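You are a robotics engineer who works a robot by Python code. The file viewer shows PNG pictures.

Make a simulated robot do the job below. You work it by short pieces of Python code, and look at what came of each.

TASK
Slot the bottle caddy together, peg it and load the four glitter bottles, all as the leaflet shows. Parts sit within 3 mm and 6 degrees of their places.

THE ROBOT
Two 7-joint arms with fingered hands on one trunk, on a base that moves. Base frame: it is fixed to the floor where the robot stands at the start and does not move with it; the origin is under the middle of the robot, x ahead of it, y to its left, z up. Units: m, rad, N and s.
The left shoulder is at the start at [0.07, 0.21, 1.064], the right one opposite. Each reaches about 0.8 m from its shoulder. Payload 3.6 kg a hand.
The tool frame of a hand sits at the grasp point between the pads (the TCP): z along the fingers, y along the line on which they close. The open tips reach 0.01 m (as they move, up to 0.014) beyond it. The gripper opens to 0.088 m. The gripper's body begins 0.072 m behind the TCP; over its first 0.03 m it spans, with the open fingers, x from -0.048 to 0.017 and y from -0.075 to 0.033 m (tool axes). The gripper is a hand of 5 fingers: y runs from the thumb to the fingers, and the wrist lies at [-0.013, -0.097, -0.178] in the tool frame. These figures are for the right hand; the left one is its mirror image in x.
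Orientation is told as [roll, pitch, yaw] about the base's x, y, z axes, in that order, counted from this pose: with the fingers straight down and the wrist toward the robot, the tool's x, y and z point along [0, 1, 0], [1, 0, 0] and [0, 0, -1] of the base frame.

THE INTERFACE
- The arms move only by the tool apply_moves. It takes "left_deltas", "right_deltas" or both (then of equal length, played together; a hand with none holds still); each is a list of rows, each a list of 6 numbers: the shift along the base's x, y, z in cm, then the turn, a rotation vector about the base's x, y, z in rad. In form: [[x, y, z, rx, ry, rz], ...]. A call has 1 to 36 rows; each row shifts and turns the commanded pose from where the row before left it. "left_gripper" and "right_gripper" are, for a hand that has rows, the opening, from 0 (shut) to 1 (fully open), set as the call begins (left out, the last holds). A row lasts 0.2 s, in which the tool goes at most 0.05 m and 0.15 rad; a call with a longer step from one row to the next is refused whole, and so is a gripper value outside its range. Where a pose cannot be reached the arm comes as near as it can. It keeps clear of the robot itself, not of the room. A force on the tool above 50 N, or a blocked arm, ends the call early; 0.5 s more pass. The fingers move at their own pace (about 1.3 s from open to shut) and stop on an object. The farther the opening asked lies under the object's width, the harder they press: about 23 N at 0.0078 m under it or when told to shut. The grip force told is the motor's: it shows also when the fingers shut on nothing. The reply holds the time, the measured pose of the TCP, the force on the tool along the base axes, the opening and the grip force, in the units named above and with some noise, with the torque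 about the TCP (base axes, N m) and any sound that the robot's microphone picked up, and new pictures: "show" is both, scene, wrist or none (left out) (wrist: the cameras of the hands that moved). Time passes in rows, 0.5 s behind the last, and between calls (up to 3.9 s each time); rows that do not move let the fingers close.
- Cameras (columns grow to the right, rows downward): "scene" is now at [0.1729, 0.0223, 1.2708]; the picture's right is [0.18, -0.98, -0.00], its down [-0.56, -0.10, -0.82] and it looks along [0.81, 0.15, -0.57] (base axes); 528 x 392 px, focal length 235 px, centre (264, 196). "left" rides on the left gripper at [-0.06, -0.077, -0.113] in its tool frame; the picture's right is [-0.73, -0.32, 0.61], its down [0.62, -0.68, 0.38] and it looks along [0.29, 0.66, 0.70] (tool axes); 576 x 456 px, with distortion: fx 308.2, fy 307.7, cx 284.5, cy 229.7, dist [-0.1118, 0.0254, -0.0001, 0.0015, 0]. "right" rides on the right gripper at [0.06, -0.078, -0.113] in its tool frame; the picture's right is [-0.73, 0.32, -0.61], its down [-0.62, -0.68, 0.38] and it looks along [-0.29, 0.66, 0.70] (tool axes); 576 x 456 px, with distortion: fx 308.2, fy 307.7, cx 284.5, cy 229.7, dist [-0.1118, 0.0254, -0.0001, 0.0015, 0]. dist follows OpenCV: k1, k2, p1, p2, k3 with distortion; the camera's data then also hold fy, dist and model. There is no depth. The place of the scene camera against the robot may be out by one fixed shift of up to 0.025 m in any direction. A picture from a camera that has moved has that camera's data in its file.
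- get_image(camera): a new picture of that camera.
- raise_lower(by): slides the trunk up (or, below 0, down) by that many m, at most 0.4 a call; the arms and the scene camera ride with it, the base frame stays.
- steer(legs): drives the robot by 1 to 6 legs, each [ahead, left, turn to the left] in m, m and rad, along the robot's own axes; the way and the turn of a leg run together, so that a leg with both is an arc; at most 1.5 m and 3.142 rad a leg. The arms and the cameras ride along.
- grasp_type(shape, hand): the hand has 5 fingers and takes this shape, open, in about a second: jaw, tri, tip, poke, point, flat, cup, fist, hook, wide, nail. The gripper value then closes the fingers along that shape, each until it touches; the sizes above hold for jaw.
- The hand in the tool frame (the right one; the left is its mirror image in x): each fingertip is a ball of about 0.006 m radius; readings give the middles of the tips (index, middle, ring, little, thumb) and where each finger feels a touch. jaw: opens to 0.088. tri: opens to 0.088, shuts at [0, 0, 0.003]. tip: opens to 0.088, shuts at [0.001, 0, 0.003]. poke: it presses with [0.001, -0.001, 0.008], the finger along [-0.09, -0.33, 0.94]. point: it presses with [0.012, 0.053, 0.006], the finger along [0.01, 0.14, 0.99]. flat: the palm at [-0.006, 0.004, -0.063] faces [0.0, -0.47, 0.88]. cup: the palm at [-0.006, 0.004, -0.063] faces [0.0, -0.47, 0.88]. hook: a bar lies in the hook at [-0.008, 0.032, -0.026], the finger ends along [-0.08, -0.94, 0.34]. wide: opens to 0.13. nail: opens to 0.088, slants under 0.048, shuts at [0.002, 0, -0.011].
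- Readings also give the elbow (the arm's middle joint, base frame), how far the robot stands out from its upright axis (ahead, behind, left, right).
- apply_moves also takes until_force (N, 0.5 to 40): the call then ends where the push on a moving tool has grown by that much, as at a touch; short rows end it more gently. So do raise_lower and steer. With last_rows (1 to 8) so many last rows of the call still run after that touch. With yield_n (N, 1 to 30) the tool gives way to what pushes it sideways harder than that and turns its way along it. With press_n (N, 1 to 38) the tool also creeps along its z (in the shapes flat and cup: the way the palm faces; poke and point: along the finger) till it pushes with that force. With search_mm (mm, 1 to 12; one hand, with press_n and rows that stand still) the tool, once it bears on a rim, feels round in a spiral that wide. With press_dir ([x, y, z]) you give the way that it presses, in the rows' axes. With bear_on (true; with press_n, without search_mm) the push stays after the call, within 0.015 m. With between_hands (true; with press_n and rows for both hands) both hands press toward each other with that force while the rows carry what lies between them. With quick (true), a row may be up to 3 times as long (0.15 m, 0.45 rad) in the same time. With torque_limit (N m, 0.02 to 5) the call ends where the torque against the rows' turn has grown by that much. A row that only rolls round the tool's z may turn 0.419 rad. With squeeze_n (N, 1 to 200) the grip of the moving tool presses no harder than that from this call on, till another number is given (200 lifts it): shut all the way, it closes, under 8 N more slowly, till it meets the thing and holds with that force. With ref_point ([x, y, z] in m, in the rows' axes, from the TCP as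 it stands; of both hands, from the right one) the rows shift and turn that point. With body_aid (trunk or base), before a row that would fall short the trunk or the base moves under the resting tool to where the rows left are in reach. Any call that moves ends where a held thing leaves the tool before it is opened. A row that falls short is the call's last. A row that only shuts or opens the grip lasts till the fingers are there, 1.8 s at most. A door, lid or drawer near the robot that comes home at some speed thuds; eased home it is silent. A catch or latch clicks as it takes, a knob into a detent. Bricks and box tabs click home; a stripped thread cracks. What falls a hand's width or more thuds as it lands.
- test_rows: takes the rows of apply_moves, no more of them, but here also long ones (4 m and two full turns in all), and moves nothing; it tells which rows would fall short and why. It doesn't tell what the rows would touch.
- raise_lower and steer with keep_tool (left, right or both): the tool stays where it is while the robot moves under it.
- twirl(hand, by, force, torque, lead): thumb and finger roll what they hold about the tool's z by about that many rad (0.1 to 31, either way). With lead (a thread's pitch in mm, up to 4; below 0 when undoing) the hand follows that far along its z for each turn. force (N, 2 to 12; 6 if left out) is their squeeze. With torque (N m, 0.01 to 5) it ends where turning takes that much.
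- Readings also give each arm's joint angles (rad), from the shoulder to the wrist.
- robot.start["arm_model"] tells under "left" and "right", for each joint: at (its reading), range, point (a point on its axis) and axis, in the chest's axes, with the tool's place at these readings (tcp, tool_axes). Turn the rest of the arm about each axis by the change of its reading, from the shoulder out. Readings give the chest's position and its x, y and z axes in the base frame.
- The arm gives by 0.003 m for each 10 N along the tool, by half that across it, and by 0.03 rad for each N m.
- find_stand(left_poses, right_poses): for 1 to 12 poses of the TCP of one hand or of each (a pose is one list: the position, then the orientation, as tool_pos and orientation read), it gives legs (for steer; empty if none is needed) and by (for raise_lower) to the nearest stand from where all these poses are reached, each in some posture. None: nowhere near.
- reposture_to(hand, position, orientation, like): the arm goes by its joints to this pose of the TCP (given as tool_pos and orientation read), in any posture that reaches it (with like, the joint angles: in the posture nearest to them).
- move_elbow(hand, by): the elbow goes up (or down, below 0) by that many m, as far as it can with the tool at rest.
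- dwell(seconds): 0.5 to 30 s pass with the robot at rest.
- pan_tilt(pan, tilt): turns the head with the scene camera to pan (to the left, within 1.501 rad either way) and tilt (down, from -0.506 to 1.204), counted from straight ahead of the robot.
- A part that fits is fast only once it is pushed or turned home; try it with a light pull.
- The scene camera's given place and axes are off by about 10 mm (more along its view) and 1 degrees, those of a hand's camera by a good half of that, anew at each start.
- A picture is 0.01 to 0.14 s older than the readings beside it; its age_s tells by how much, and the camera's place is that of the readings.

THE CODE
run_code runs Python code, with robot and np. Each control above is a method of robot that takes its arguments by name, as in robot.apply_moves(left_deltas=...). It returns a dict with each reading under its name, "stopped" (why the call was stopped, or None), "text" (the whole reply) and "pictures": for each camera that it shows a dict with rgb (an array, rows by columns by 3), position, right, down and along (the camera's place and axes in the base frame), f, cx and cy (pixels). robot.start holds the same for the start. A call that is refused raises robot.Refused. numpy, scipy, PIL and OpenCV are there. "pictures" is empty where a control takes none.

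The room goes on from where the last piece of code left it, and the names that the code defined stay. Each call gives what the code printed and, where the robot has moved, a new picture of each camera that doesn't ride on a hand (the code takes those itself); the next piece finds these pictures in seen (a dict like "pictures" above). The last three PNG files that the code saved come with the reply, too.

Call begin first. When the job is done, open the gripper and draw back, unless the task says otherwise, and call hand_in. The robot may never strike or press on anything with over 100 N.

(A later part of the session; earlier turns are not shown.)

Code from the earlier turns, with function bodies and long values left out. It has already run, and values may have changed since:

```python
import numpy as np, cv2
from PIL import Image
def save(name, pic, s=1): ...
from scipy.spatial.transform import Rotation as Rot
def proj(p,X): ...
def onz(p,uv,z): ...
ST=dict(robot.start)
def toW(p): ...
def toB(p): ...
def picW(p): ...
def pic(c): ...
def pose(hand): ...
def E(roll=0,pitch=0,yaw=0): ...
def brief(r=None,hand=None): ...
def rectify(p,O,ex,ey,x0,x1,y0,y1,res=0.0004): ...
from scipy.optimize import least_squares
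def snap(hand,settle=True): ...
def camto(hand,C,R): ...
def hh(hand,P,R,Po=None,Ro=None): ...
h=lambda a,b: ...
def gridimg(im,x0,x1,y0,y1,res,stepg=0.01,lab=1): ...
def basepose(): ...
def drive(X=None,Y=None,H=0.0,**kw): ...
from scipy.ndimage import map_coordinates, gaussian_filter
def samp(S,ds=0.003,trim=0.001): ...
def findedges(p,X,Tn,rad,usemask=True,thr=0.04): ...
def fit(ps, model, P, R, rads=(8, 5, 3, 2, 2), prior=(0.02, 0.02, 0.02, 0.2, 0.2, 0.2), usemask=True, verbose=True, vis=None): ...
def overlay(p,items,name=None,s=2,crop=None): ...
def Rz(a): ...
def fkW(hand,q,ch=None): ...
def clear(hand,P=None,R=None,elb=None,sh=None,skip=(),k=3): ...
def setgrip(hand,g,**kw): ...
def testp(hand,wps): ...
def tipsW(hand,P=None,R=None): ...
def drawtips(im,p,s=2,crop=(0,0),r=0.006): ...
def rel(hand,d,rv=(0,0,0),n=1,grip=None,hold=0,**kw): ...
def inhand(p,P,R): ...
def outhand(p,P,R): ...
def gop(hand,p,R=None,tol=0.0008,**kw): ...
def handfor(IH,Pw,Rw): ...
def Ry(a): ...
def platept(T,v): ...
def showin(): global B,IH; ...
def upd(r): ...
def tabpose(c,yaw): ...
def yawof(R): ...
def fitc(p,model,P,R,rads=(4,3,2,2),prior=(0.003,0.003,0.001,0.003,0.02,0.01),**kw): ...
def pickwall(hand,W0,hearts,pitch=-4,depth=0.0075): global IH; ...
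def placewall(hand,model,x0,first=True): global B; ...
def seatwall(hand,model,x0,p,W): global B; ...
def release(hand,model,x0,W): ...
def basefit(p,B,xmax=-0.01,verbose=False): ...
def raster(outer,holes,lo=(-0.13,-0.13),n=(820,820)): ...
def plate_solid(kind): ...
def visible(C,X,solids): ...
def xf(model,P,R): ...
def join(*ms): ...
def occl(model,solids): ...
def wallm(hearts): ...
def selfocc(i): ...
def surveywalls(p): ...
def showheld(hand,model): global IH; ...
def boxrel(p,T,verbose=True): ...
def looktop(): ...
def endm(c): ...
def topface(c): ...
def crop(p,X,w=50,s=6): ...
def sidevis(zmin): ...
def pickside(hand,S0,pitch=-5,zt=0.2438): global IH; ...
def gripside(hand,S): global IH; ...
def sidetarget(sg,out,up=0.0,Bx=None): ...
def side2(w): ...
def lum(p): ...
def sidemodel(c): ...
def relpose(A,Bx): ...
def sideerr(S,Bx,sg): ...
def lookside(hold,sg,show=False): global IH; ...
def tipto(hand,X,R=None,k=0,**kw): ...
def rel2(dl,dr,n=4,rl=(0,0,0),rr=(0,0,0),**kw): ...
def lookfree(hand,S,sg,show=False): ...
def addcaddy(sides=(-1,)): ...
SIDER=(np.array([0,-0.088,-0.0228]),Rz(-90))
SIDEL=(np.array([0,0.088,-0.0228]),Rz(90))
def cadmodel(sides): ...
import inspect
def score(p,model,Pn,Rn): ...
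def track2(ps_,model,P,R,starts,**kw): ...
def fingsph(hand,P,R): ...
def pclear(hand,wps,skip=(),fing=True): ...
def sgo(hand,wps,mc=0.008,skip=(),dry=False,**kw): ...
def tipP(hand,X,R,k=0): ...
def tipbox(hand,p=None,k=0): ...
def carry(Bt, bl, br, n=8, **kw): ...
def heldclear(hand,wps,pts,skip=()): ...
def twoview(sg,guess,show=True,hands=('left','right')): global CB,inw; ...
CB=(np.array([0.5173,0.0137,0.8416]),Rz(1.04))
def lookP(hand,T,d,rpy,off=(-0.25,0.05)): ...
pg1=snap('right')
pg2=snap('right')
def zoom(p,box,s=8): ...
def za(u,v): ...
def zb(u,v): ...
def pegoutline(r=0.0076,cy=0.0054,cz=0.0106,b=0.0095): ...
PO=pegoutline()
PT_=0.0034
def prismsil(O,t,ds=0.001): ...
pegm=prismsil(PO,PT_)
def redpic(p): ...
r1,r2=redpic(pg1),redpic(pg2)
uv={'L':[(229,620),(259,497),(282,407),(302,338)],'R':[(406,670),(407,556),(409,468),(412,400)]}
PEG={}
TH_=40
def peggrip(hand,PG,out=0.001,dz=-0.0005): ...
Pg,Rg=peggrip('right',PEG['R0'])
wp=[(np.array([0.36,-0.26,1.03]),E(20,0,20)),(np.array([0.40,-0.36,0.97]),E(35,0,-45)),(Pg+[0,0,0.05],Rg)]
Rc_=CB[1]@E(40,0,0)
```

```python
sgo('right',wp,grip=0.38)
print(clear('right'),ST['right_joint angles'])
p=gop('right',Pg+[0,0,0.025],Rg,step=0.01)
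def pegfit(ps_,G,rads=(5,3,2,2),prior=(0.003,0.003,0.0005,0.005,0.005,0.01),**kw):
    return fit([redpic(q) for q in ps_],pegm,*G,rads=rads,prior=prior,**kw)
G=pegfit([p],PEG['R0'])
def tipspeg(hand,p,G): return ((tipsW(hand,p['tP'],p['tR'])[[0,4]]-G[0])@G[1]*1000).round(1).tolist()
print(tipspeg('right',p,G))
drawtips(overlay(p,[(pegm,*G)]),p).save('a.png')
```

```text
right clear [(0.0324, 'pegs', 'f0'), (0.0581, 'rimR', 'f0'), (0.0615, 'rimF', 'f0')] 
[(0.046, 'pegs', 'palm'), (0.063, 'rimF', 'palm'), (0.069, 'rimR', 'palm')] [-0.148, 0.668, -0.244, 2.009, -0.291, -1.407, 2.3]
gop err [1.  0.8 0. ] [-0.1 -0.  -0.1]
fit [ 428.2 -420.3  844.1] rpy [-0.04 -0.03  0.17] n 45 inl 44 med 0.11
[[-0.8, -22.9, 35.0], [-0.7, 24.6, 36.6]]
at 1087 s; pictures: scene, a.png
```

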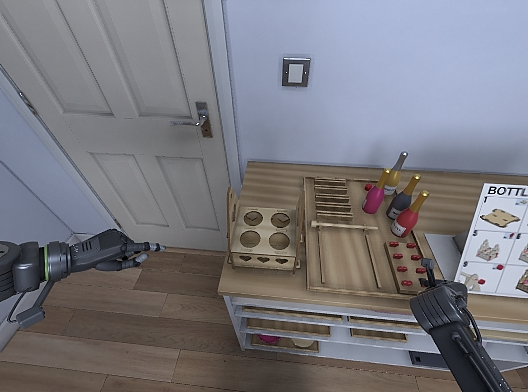

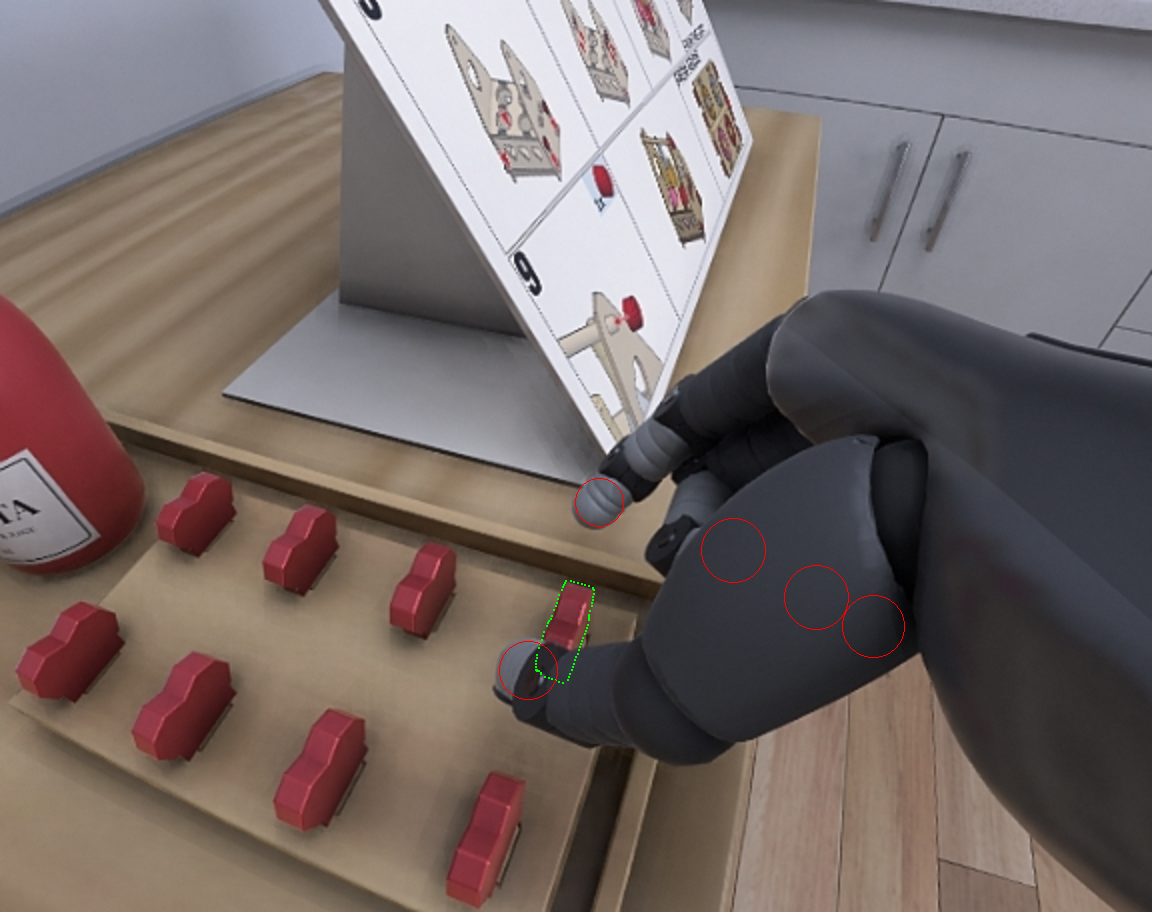

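```python
setgrip('right',0.34)
Pg,Rg=peggrip('right',G)
p=snap('right');print(tipspeg('right',p,G))
r=rel('right',Pg-p['tP'],n=8,until_force=2)
p=snap('right');G2=pegfit([p],G);print(tipspeg('right',p,G2),toW(ST['right_mean force']))
drawtips(overlay(p,[(pegm,*G2)],s=5,crop=(210,190,400,380)),p,s=5,crop=(210,190)).save('a.png')
```

```text
[[-0.8, -19.7, 35.8], [0.6, 20.7, 36.0]]
fit [ 427.1 -420.5  844.2] rpy [-0.02  0.04  0.19] n 65 inl 59 med 0.18
[[-1.1, -18.2, 11.7], [0.3, 22.2, 11.9]] [-0.1913  0.3398  0.14  ]
at 1090 s; pictures: scene, a.png
```

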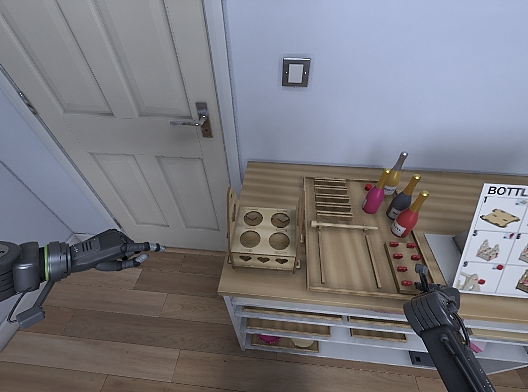

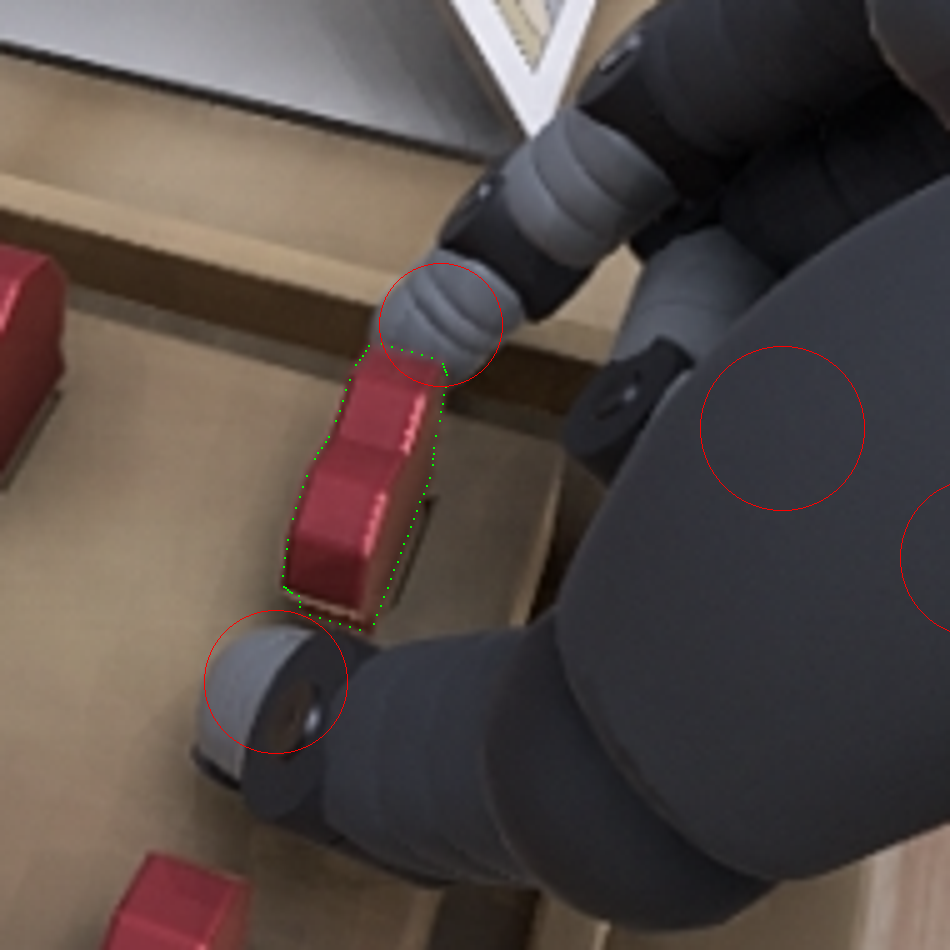

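```python
def centre(hand,p,G,tgt=(-1.0,0,10.2)):
    t=np.array(tipspeg(hand,p,G)).mean(0);d=(np.array(tgt)-t)/1000
    if np.abs(d).max()>0.0005: rel(hand,G[1]@d,n=2,hold=1)
    p=snap(hand);G=pegfit([p],G);print(tipspeg(hand,p,G));return p,G
p,G2=centre('right',p,G2)
setgrip('right',0.0,squeeze_n=5);upd(robot.dwell(seconds=0.5))
FREE=(0.003,0.003,0.002,0.05,0.05,0.1)
p=snap('right');G3=pegfit([p],G2,prior=FREE);print(tipspeg('right',p,G3),toW(ST['right_mean force']),ST['right_gripper_force'],ST['right_finger_gap'],ST.get('right_touch'))
IHp=inhand(p,*G3)
drawtips(overlay(p,[(pegm,*G3)],s=5,crop=(210,190,400,380)),p,s=5,crop=(210,190)).save('a.png')
```

```text
fit [ 427.4 -420.3  844.1] rpy [-0.02  0.05  0.25] n 59 inl 52 med 0.15
[[-2.4, -21.2, 10.0], [-1.6, 19.0, 8.9]]
fit [ 428.  -423.9  846.5] rpy [ 0.16  4.09 -0.51] n 51 inl 51 med 0.07
[[-2.2, -11.0, 6.3], [-2.0, 17.6, 7.4]] [0.2231 0.1556 0.37  ] 3.1 0.0154 [[0.0005, 0.0086, 0.002], None, None, None, [0.0005, -0.0116, 0.0032]]
at 1095 s; pictures: scene, a.png
```

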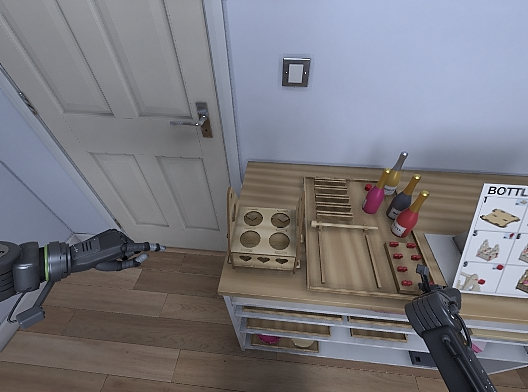

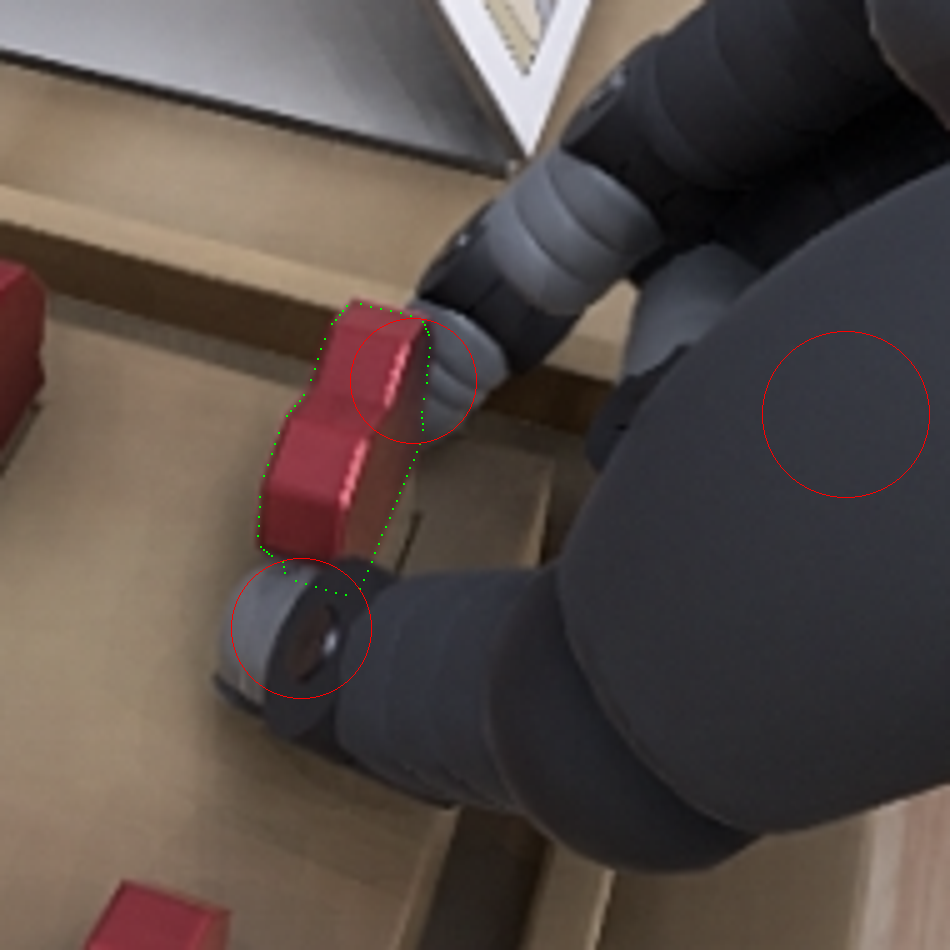

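```python
G3=pegfit([p],(G2[0]+[0,0,0.007],G2[1]),prior=(0.001,0.0002,0.01,0.02,0.05,0.05));print(tipspeg('right',p,G3))
print('touch',((p['tP']+np.array([ST['right_touch'][0],ST['right_touch'][4]])@p['tR'].T-G3[0])@G3[1]*1000).round(1))
drawtips(overlay(p,[(pegm,*G3)],s=5,crop=(210,190,400,380)),p,s=5,crop=(210,190)).save('a.png')
```

```text
fit [ 427.  -420.3  851.4] rpy [ 0.3   2.12 -0.05] n 44 inl 43 med 0.15
[[-0.9, -14.6, 1.5], [-0.5, 14.0, 2.5]]
touch [[ -1.2 -10.1   2.7]
 [ -0.4  10.1   1.7]]
at 1095 s; pictures: a.png
```

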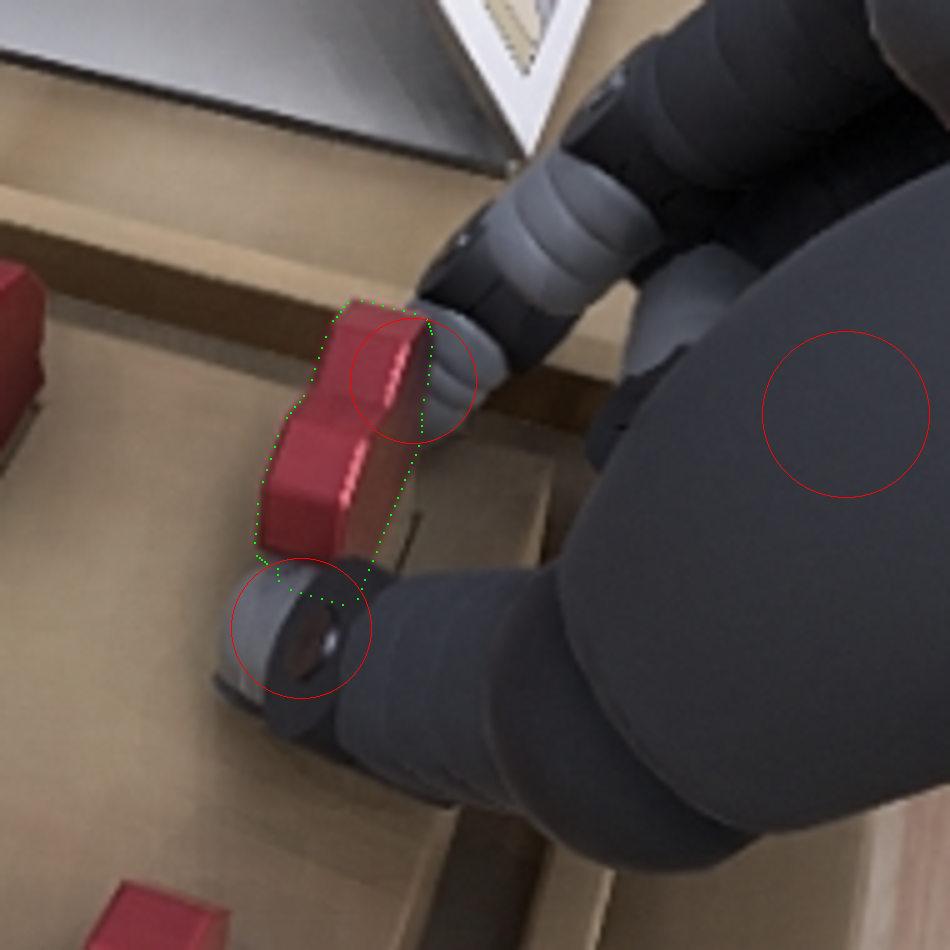

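```python
IHp=inhand(p,*G3)
def heldpeg(hand,show=False):
    global IHp
    p=snap(hand);G=outhand(p,*IHp)
    # centre is tied to the pinch: refine about the pinch point
    G=pegfit([p],G,prior=(0.001,0.0003,0.002,0.03,0.1,0.1));IHp=inhand(p,*G)
    t=ST.get(hand+'_touch')
    print('   tips',tipspeg(hand,p,G),'gap',ST[hand+'_finger_gap'],'gf',ST[hand+'_gripper_force'],'F',toW(ST[hand+'_mean force']).round(1),[int(q is not None) for q in t] if t else None)
    if show:drawtips(overlay(p,[(pegm,*G)],s=5,crop=(200,190,390,380)),p,s=5,crop=(200,190)).save(show)
    return p,G
r=rel('right',[0,0,0.006],n=3,until_force=3);p,G=heldpeg('right')
upd(robot.dwell(seconds=2));p,G=heldpeg('right')
r=rel('right',[0,0,0.02],n=5,until_force=3);p,G=heldpeg('right','a.png')
```

```text
fit [ 427.1 -420.6  857. ] rpy [ 0.92 -0.75  0.28] n 44 inl 42 med 0.11
   tips [[-0.9, -14.6, 1.7], [-0.3, 14.1, 2.4]] gap 0.0154 gf 2.7 F [-0.2  0.1 -0. ] [1, 0, 0, 0, 1]
fit [ 427.1 -420.5  856.8] rpy [ 1.48 -0.93  0.35] n 44 inl 42 med 0.12
   tips [[-1.0, -14.5, 2.0], [-0.3, 14.1, 2.4]] gap 0.0154 gf 2.4 F [ 0.1 -0.  -0.1] [1, 0, 0, 0, 1]
fit [ 426.2 -421.1  876.8] rpy [1.99 2.42 0.22] n 45 inl 40 med 0.07
   tips [[-0.9, -14.5, 2.3], [-0.4, 14.1, 2.5]] gap 0.0154 gf 2.8 F [0.1 0.1 0.1] [1, 0, 0, 0, 1]
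at 1101 s; pictures: scene, a.png
```

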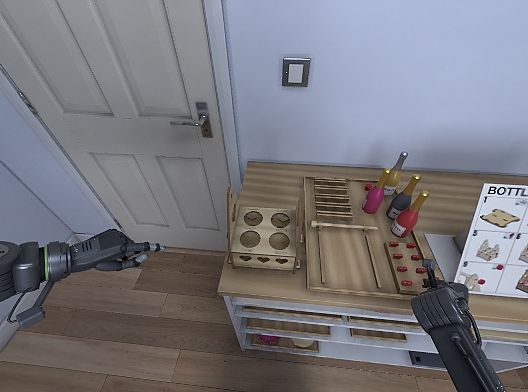

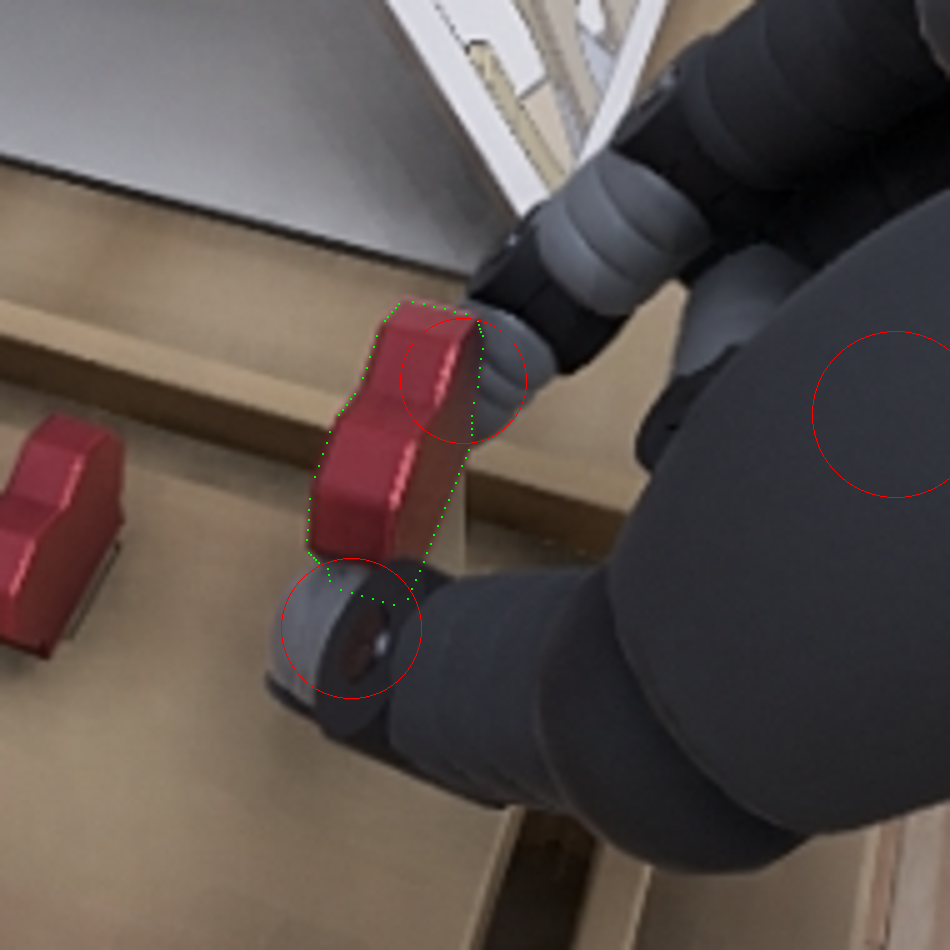

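```python
PR,RR=pose('right')
sgo('right',[(PR+[0.01,0.03,0.03],RR),(np.array([0.46,-0.30,0.92]),E(40,0,-45)),(np.array([0.46,-0.21,0.92]),E(40,0,0))],step=0.02,rstep=0.1)
p,G=heldpeg('right')
upd(robot.grasp_type(shape='fist',hand='left'))
drive(-0.13,-0.04,keep_tool='right')
brief()
for C,rpy in(((0.27,-0.06,0.92),(0,-55,-15)),((0.27,-0.11,0.90),(0,-60,8))):
    Rl=E(*rpy);Pl=camto('left',C,Rl);print(Pl,hh('left',Pl,Rl));sgo('left',[(np.array([0.3,0.1,0.98]),E(0,-45,-25)),(Pl,Rl)],dry=True)
```

```text
right clear [(0.0122, 'pegs', 'f0'), (0.0431, 'rimR', 'f0'), (0.0434, 'rimF', 'f0')] 
fit [ 459.1 -206.3  916.1] rpy [ 5.05  3.7  90.46] n 48 inl 44 med 0.17
   tips [[-0.9, -15.0, 1.3], [-1.4, 13.5, 0.3]] gap 0.013 gf 3.3 F [0.1 0.4 0.1] [1, 0, 0, 0, 1]
base [-0.1318 -0.0398 -0.0052] None
left p [0.2274 0.2509 1.0295] rpy [  0.  -24.9 -49.7] F [ 0.  -0.3  1.3] T [0.02 0.03 0.  ] gap 0.0806 gf 0.0
right p [ 0.4585 -0.2082  0.9192] rpy [40.3  0.3  0.1] F [-0.   0.8  0.8] T [-0.   -0.02  0.  ] gap 0.0128 gf 2.6
[ 0.4209 -0.0416  0.9247] 0.132504923766135
left clear [(0.0241, 'cs-1_0', 'f4'), (0.0293, 'caddy', 'f4'), (0.0334, 'cs-1_1', 'f4')] left hand would fall short: row 1, 2, 3, 4, 5, 6 (row 1: joint 3, 5 at its end (1 is at the shoulder); short by 0.007 m and 0.017 rad; another posture of the arm reaches the last pose; with body_aid the robot looks for a place from which the rows are in reach)
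[ 0.4008 -0.0342  0.917 ] 0.13296632734219657
left clear [(0.0382, 'caddy', 'f4'), (0.0401, 'cs-1_0', 'f4'), (0.0509, 'cs-1_1', 'f4')] left hand would fall short: row 1, 2, 3, 4, 5, 6, 7 (row 1: joint 3, 5 at its end (1 is at the shoulder); short by 0.007 m and 0.017 rad; another posture of the arm reaches the last pose; with body_aid the robot looks for a place from which the rows are in reach)
at 1112 s; pictures: scene
```

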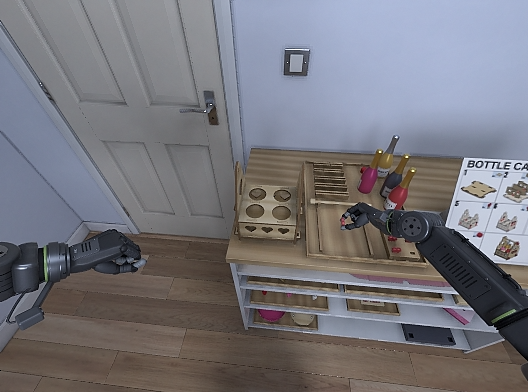

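```python
p,G=heldpeg('right','a.png');print(ST['right_touch'],np.array(ST['right_fingertips'])[[0,4]],ST['left_joint angles'])
ps=pic('scene');Image.fromarray(crop(ps,G[0],30,12)).save('b.png')
```

```text
fit [ 457.9 -204.8  915.6] rpy [ 6.46  4.59 91.01] n 48 inl 47 med 0.13
   tips [[-0.7, -14.7, 2.3], [-0.4, 11.7, 0.6]] gap 0.0134 gf 2.5 F [ 0.3  0.2 -0.4] [1, 0, 0, 0, 1]
[[0.001, 0.0095, 0.0027], None, None, None, [0.0006, -0.0105, 0.0022]] [[ 0.0004  0.0132  0.0037]
 [ 0.0011 -0.0133  0.0029]] [1.087, 1.808, -1.686, 2.224, 2.875, -0.33, -1.78]
at 1113 s; pictures: scene, a.png, b.png
```

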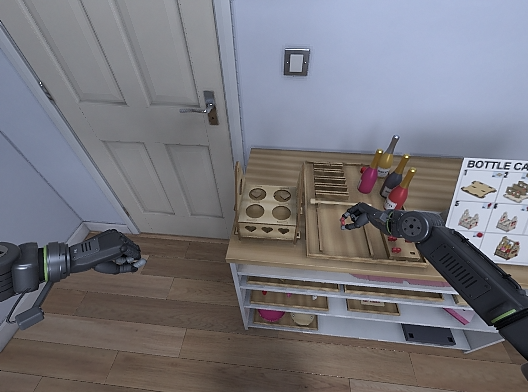

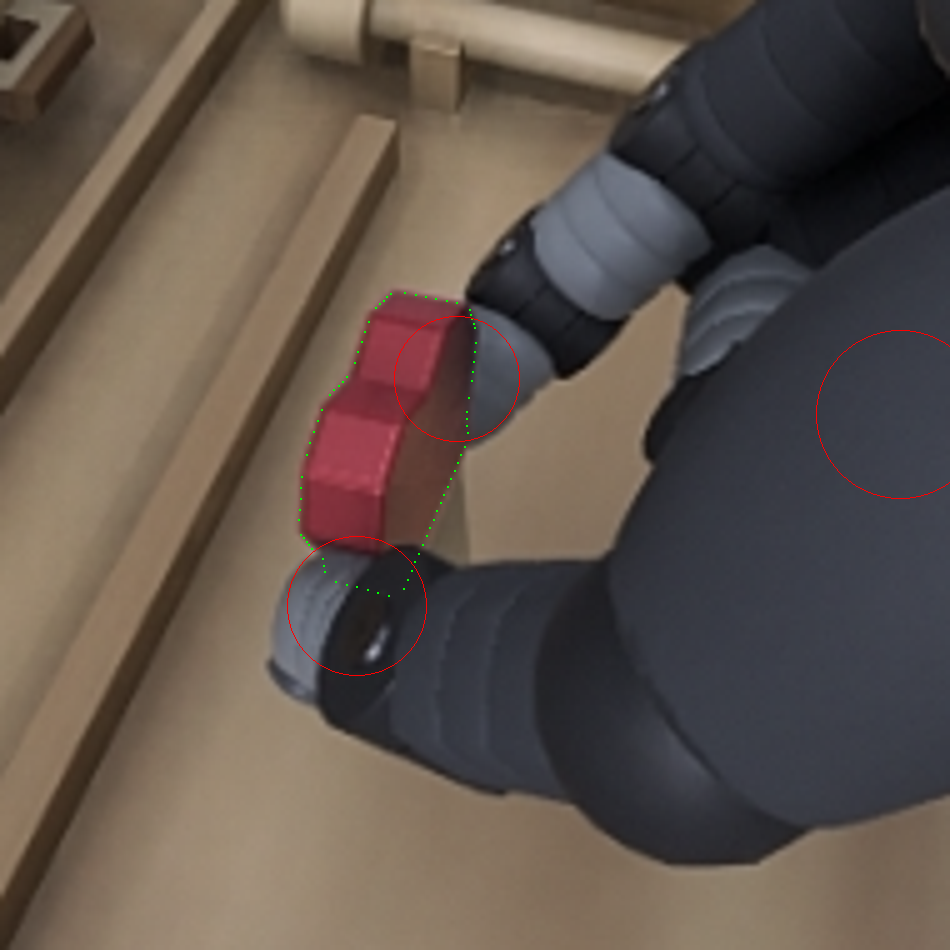

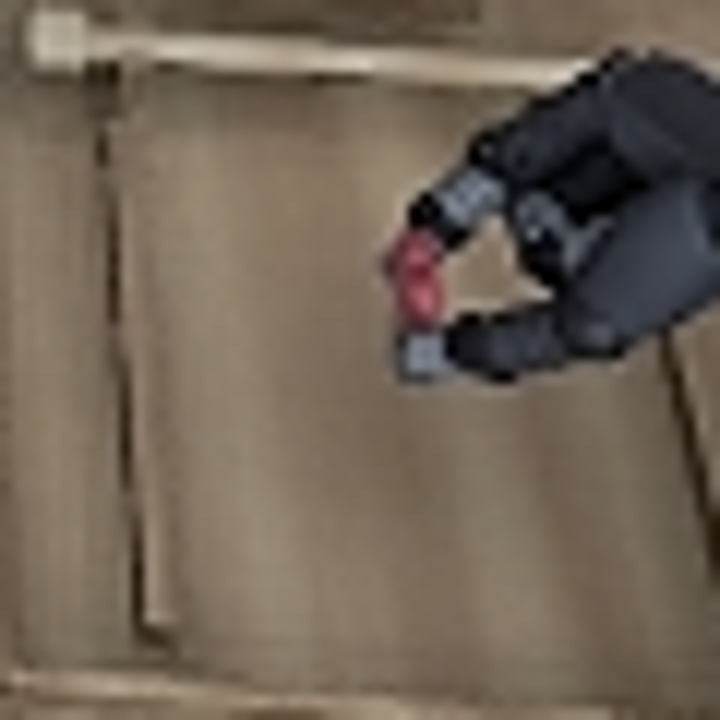

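```python
AM=robot.start['arm_model']
print(AM['left']['range'],AM['right']['range'])
def iks(hand,P,R,n=14,seed=0,ch=None,q0s=()):
    rg=np.array(AM[hand]['range'])[-7:];rs=np.random.RandomState(seed);out=[];mid=rg.mean(1);hw=(rg[:,1]-rg[:,0])/2
    for i in range(n+len(q0s)):
        q0=np.clip(q0s[i],rg[:,0]+1e-3,rg[:,1]-1e-3) if i<len(q0s) else mid+hw*rs.uniform(-0.8,0.8,7)
        def f(q):
            p,r,_,_=fkW(hand,q,ch);return np.r_[(p-P)*100,Rot.from_matrix(r@R.T).as_rotvec()*20,0.3*((q-mid)/hw)**3]
        s=least_squares(f,q0,bounds=(rg[:,0],rg[:,1]),max_nfev=60)
        if np.linalg.norm(s.fun[:6])<0.15 and not any(np.abs(s.x-o[1]).max()<0.3 for o in out):
            out.append((np.minimum(s.x-rg[:,0],rg[:,1]-s.x).min(),s.x,fkW(hand,s.x,ch)[2][3]))
    out.sort(key=lambda o:-o[0])
    for m_,q,e in out[:5]:print('  margin %.2f'%m_,q.round(2),'elbow',e.round(2))
    return out
Rl=E(0,-60,8);Pl=camto('left',(0.27,-0.11,0.90),Rl)
o1=iks('left',Pl,Rl)
Rl2=E(0,-55,-15);Pl2=camto('left',(0.27,-0.06,0.92),Rl2)
o2=iks('left',Pl2,Rl2)
```

```text
[[-1.15192, 2.96706], [-0.40143, 2.56563], [-2.56563, 2.56563], [0.03491, 2.51327], [-2.86234, 2.86234], [-1.41372, 1.41372], [-3.00197, 3.00197]] [[-1.15192, 2.96706], [-0.40143, 2.56563], [-2.56563, 2.56563], [0.03491, 2.51327], [-2.86234, 2.86234], [-1.41372, 1.41372], [-3.00197, 3.00197]]
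  margin 0.42 [ 0.14  0.02 -0.84  1.37 -1.68 -0.98  1.8 ] elbow [0.   0.16 0.99]
  margin 0.39 [ 0.1  -0.01 -0.77  1.37  1.4   0.94 -1.33] elbow [-0.01  0.15  0.98]
  margin 0.69 [ 0.28  0.29 -0.94  1.53 -1.37 -0.63  1.79] elbow [0.04 0.24 1.  ]
  margin 0.49 [ 0.08  0.09 -0.6   1.53  1.51  0.34 -1.4 ] elbow [-0.01  0.18  0.98]
at 1113 s; pictures: none, as the robot has not moved
```

```python
def toBpose(P,R):
    Rb=np.array([toB(R[:,i]) for i in range(3)]).T
    return [float(v) for v in toB(P)],[float(v) for v in Rot.from_matrix(Rb@E(0,0,0).T).as_euler('xyz')]
print(toBpose(*pose('left')),ST['left_tool_pos'],ST['left_orientation'])
def repost(hand,P,R,like):
    a,b=toBpose(np.array(P,float),R);r=upd(robot.reposture_to(hand=hand,position=a,orientation=b,like=[float(v) for v in like]));brief(r,hand);print(ST[hand+'_joint angles'],r['stopped'])
repost('left',[0.25,0.25,1.02],E(0,-55,-15),[0.2,0.4,-0.5,2.0,1.5,0.4,-1.4])
sgo('left',[(np.array([0.34,0.02,0.95]),Rl2),(Pl2+[-0.01,0,0],Rl2)],mc=0.02)
pl=snap('left');p,G=heldpeg('right')
save('a.png',pl,2);Image.fromarray(crop(pl,G[0],40,12)).save('b.png')
```

```text
([0.024900000000000012, 0.3380000000000001, 1.0294], [-2.7755575615628914e-17, -0.43499999999999983, -0.20400000000000001]) [0.0249, 0.338, 1.0294] [0.0, -0.435, -0.204]
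left p [0.2503 0.2504 1.0194] rpy [ -0.1 -55.1 -15. ] F [-0.2 -0.7  0.8] T [-0.03  0.03  0.  ] gap 0.0806 gf 0.0
right_touch [[0.0014, 0.0094, 0.0025], None, None, None, [0.0015, -0.0094, 0.0014]]
[-0.747, 0.356, 0.382, 2.262, 2.121, -0.307, -1.6] None
left clear [(0.0331, 'cs-1_0', 'f4'), (0.0372, 'caddy', 'f4'), (0.0427, 'cs-1_1', 'f4')] 
fit [ 458.6 -206.1  914.5] rpy [ 4.82  5.07 90.77] n 49 inl 48 med 0.1
   tips [[-1.1, -15.2, 2.9], [-1.0, 13.5, 1.5]] gap 0.0151 gf 3.1 F [-0.1  0.  -0.4] [1, 0, 0, 0, 1]
at 1121 s; pictures: scene, a.png, b.png
```

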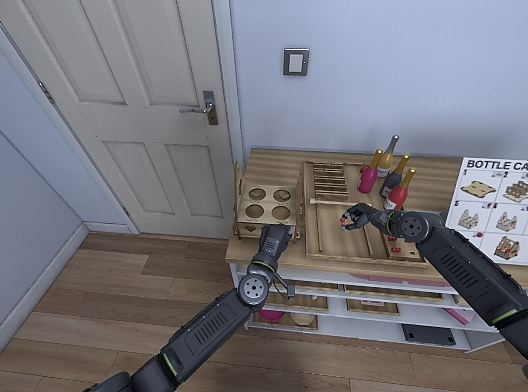

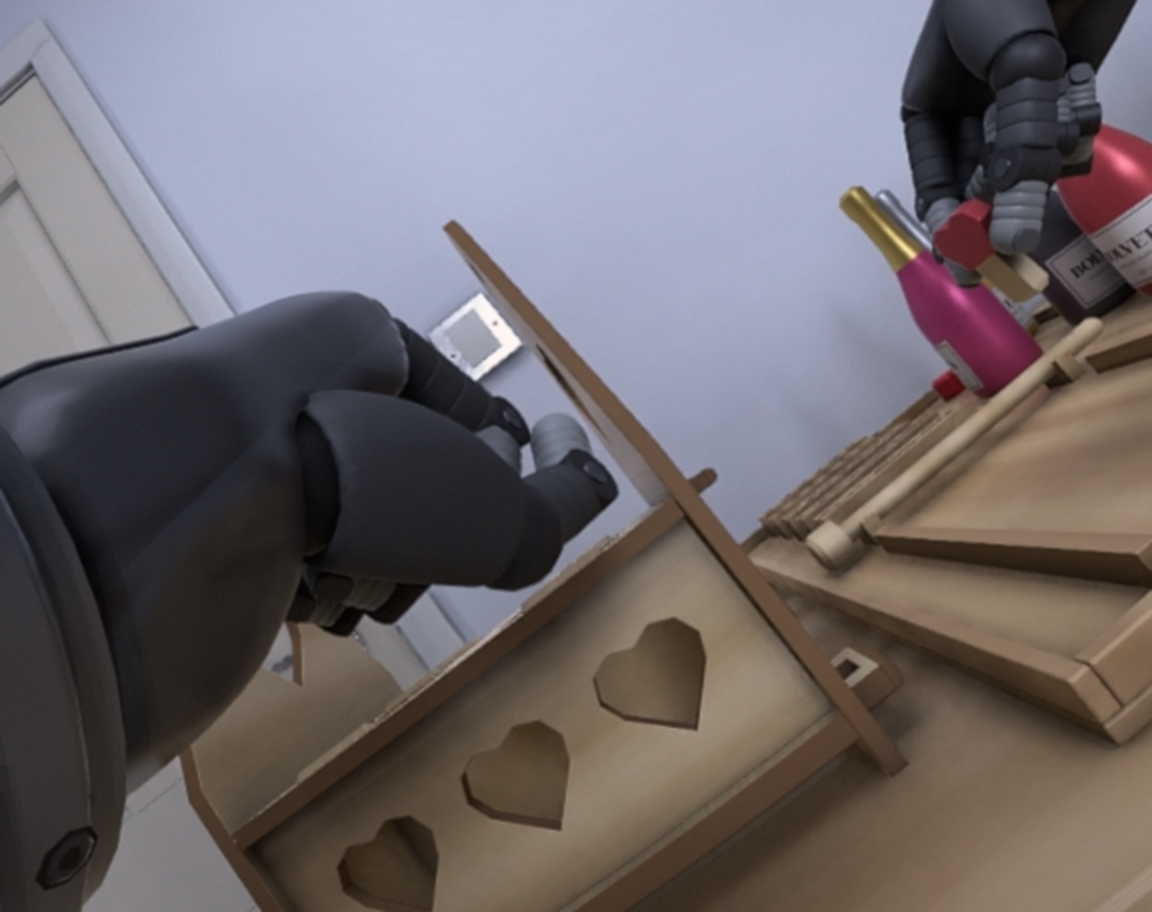

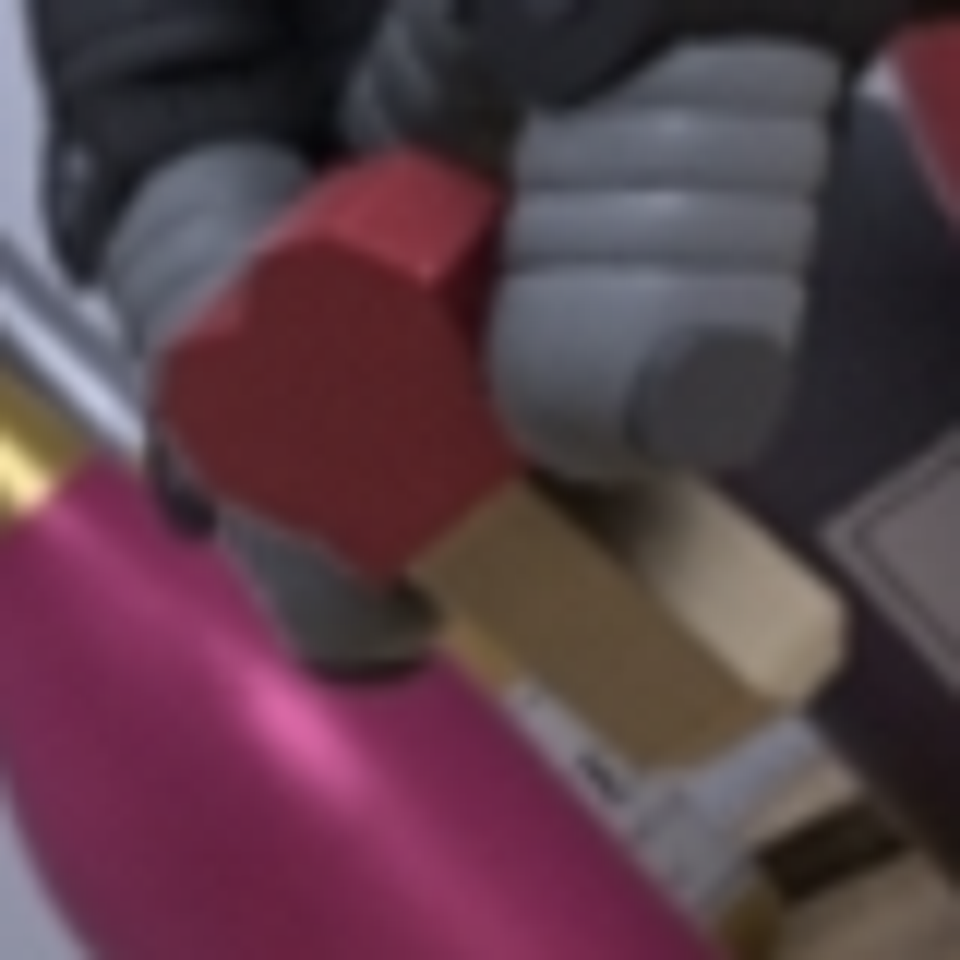

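```python
ql=redpic(pl);ql['hm']=ql['hm']*0
def fit2(ps_,G,prior=(0.002,0.002,0.002,0.1,0.1,0.1)):
    return fit(ps_,pegm,*G,rads=(3,2,2),prior=prior)
# allow for the offset between the two cameras: fit position in the left view with the attitude from both
G2=fit2([redpic(p),ql],G)
GL=fit([ql],pegm,*G2,rads=(3,2,2),prior=(0.001,0.001,0.001,0.05,0.05,0.05))
im1=gridimg(rectify(pl,platept(GL,[0.0034,0,0]),-GL[1][:,1]*-1,GL[1][:,2],-0.02,0.02,-0.028,0.022,0.00007),-0.02,0.02,-0.028,0.022,0.00007,0.004)
im2=gridimg(rectify(pl,platept(GL,[0,0.006,0]),-GL[1][:,0],GL[1][:,2],-0.02,0.02,-0.028,0.022,0.00007),-0.02,0.02,-0.028,0.022,0.00007,0.004)
I=Image.new('RGB',(im1.width*2,im1.height));I.paste(im1,(0,0));I.paste(im2,(im1.width,0));I.save('a.png')
u=proj(pl,G[0]);overlay(pl,[(pegm,*GL)],'b.png',10,crop=(u[0]-40,u[1]-40,u[0]+40,u[1]+40))
```

```text
fit [ 458.3 -206.2  914.8] rpy [ 4.69  5.02 90.76] n 116 inl 76 med 0.31
fit [ 457.8 -206.7  914.8] rpy [ 3.32  4.37 91.15] n 65 inl 53 med 0.18
at 1121 s; pictures: a.png, b.png
```

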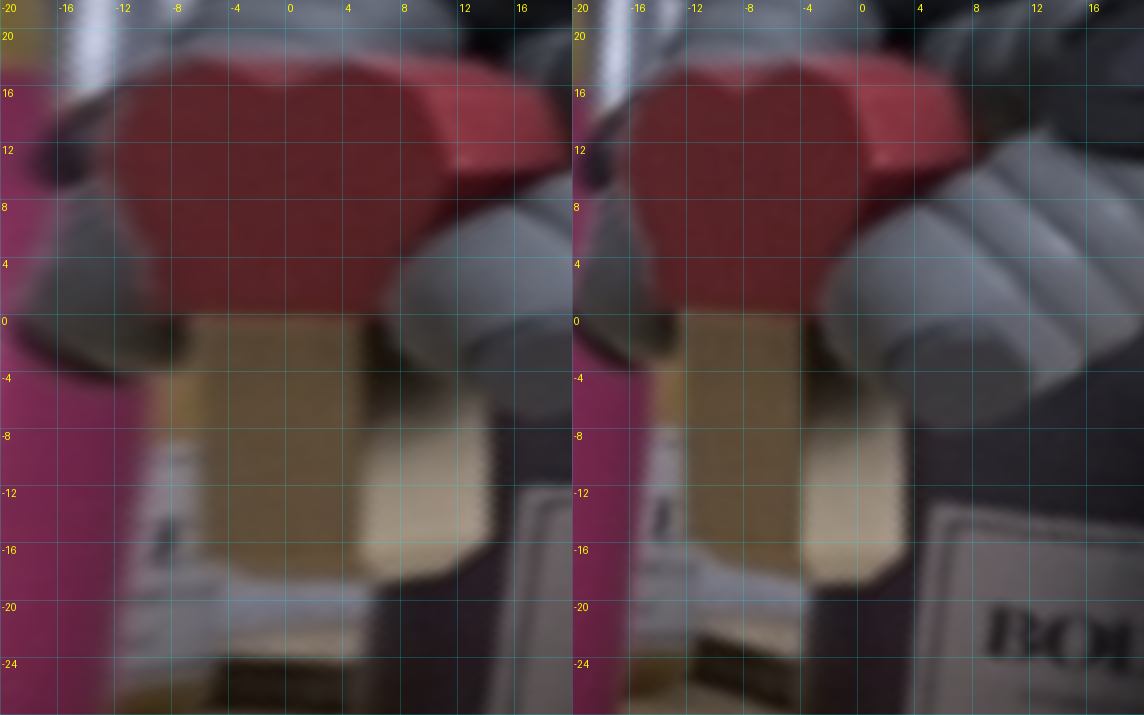

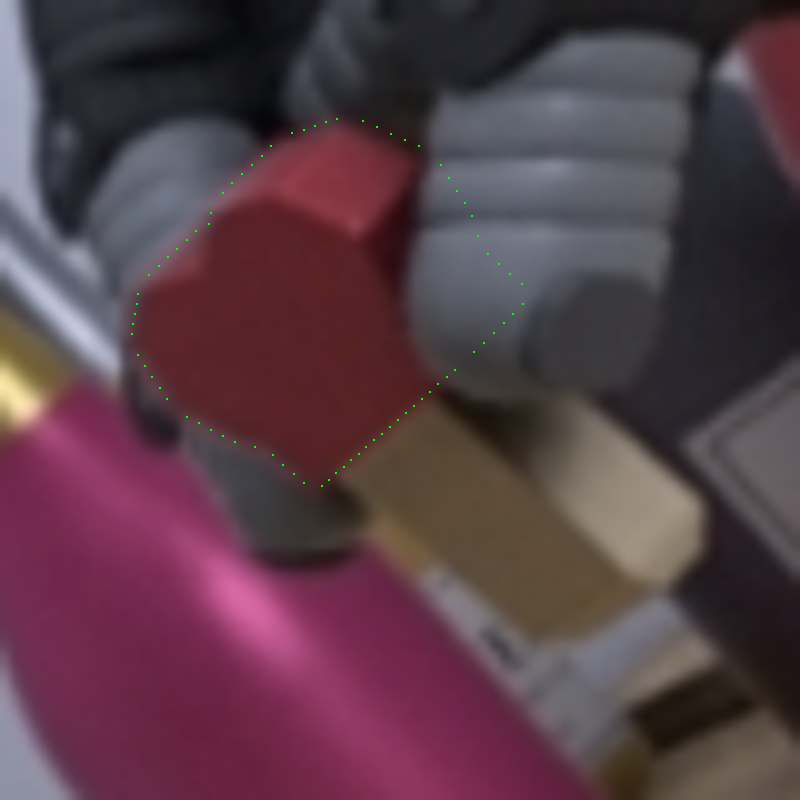

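```python
SL=0.0185
SHO=np.array([(-0.0058,0),(-0.0058,-SL+0.0017),(-0.0041,-SL),(0.0041,-SL),(0.0058,-SL+0.0017),(0.0058,0)])
def shankm(c):
    # long edges of the shank that the camera sees, and its end
    S=[];sx=1 if c[0]>0 else -1;sy=1 if c[1]>0 else -1;a,b=0.0034,0.0058;z0,z1=-0.003,-SL+0.002
    cs=[(sx*a,sy*b),(-sx*a,sy*b)] if abs(c[0])<0.15*abs(c[1]) else [(sx*a,sy*b),(-sx*a,sy*b),(sx*a,-sy*b)]
    for x,y in cs:S.append((np.array([x,y,z0]),np.array([x,y,z1])))
    return samp(S,0.001,0.0003)
def fitm(items,P,R,rads=(3,2,2),prior=(0.002,0.002,0.002,0.1,0.1,0.1),verbose=False):
    P=np.array(P,float);x=np.zeros(6)
    for rad in rads:
        Rr=Rot.from_rotvec(x[3:]).as_matrix()@R;D=[]
        for p,model,vis in items:
            M,Tn=model(Rr.T@(p['position']-P-x[:3])) if callable(model) else model
            X=P+x[:3]+M@Rr.T;e,n,ok=findedges(p,X,Tn@Rr.T,rad,True)
            if vis is not None:ok&=vis(p,X)
            D.append((p,M[ok],e[ok],n[ok]))
        def f(x):
            Rr=Rot.from_rotvec(x[3:]).as_matrix()@R
            return np.concatenate([((proj(p,P+x[:3]+M@Rr.T)-e)*n).sum(1) for p,M,e,n in D if len(M)>1]+[x/np.array(prior)])
        sc=max(0.3,rad/5)
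        def fr(x):
            r=f(x);a=r[:-6];return np.r_[np.sign(a)*sc*np.sqrt(np.log1p((a/sc)**2)),r[-6:]]
        x=least_squares(fr,x,x_scale=[.001]*3+[.01]*3,max_nfev=30).x
    r=f(x)[:-6]
    return (P+x[:3],Rot.from_rotvec(x[3:]).as_matrix()@R),([len(d[1]) for d in D],round(float(np.median(np.abs(r))),2))
def notbehind(hand,ph):
    T=ph['tips'];S=[]
    for i,b in((0,[0.005,0.03,-0.04]),(4,[0.0,-0.04,-0.03])):
        for t in np.linspace(0,1,6):S.append(np.r_[ph['tP']+ph['tR']@(T[i]+(np.array(b)-T[i])*t),0.0085 if i==4 else 0.007])
    S=np.array(S)
    def vis(p,X):
        ok=np.ones(len(X),bool);d=X-p['position'];L=np.linalg.norm(d,axis=1);d=d/L[:,None]
        for s in S:
            v=s[:3]-p['position'];t=d@v;ok&=~((np.linalg.norm(v-d*t[:,None],axis=1)<s[3])&(t<L+0.003))
        return ok
    return vis
def recam(p,Bq,Bx):
    # move the camera so that the caddy it saw (Bq) lies at Bx
    q=dict(p);dR=Bx[1]@Bq[1].T;q['position']=Bx[0]+dR@(p['position']-Bq[0])
    for k in('right','down','along'):q[k]=dR@p[k]
    q['tP']=Bx[0]+dR@(p['tP']-Bq[0]);q['tR']=dR@p['tR'];return q
def holeP(sg,x): return np.array([x,sg*0.0955,0.0 if abs(x)>0.04 else 0.076])
def pegtarget(sg,x,up,out=0.0,tilt=3.0,dx=0.0):
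    R=CB[1]@Rz(-sg*90)@Ry(-tilt);tip=platept(CB,holeP(sg,x)+[dx,sg*out,up]);return tip+R[:,2]*SL,R
MC2=cadmodel([SIDER,SIDEL])
def pegview(hand,sg,x,show=True,watch=True):
    global IHp
    o='left' if hand=='right' else 'right'
    ph=snap(hand);lum(ph);pr_=(0.003,0.003,0.002,0.002,0.002,0.01)
    Bh=fit([ph],MC2,*CB,rads=(5,3,2,2),prior=pr_,verbose=False);qh=recam(ph,Bh,CB)
    G=outhand(qh,*IHp);vis=notbehind(hand,qh);items=[(redpic(qh),pegm,None)]
    if watch:
        pw=snap(o,settle=False);lum(pw);Bw=fit([pw],MC2,*CB,rads=(5,3,2,2),prior=pr_,verbose=False);qw=recam(pw,Bw,CB)
        rw=redpic(qw);rw['hm']=rw['hm']*0;lw=dict(qw);lw['hm']=rw['hm'];zt=platept(CB,holeP(sg,x))[2]
        items+=[(rw,pegm,vis),(lw,shankm,lambda p,X:vis(p,X)&(X[:,2]>zt+0.002))]
        print('  caddy seen',((Bh[0]-CB[0])*1000).round(1),((Bw[0]-CB[0])*1000).round(1),round(yawof(Bh[1]),2),round(yawof(Bw[1]),2))
    G,q=fitm(items,*G,rads=(4,3,2,2),prior=(0.0015,0.0015,0.0015,0.08,0.08,0.08));IHp=inhand(qh,*G)
    tip=((platept(G,[0,0,-SL])-CB[0])@CB[1]-holeP(sg,x))*[1,sg,1]*1000
    a=Rot.from_matrix((CB[1]@Rz(-sg*90)).T@G[1]).as_euler('xyz',degrees=True)
    ft=((tipsW(hand,qh['tP'],qh['tR'])[[0,4]]-CB[0])@CB[1]-holeP(sg,x))*[1,sg,1]*1000
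    print('  tip[x,out,up]',tip.round(1),'roll %.1f tilt %.1f yaw %.1f'%(a[0],-a[1],a[2]),q,'fingers',ft.round(1).tolist(),'gap',ST[hand+'_finger_gap'],'F',toW(ST[hand+'_mean force']).round(1))
    if show:
        ims=[]
        for q_,w in((qh,60),(qw,45) if watch else (qh,90)):
            u=proj(q_,G[0]-[0,0,0.005]);box=(u[0]-w,u[1]-w,u[0]+w,u[1]+w)
            ims.append(overlay(q_,[(join(pegm,shankm),*G),(MC2,*CB)],None,290/w,crop=box))
        I=Image.new('RGB',(1160,580));I.paste(ims[0],(0,0));I.paste(ims[1],(580,0));I.save('a.png')
    return qh,G,tip
Rl=E(0,-60,8);Pl=camto('left',(0.265,-0.105,0.905),Rl)
sgo('left',[(Pl,Rl)],mc=0.02)
IHp=inhand(p,*G2)
Gt=pegtarget(-1,-0.058,0.012,0.014);w=handfor(IHp,*Gt);print(Rot.from_matrix(w[1]@E().T).as_euler('xyz',degrees=True),hh('right',*w))
sgo('right',[w],dry=True,skip=('caddy',))
```

```text
left clear [(0.0322, 'cs-1_0', 'f4'), (0.0362, 'caddy', 'f4'), (0.0419, 'cs-1_1', 'f4')] 
[48.4291 -4.1853  0.1946] 0.05607207533914961
right clear [(0.0123, 'cs-1_0', 'f4'), (0.0265, 'rimL', 'f4'), (0.0462, 'table', 'palm')]
at 1123 s; pictures: scene
```

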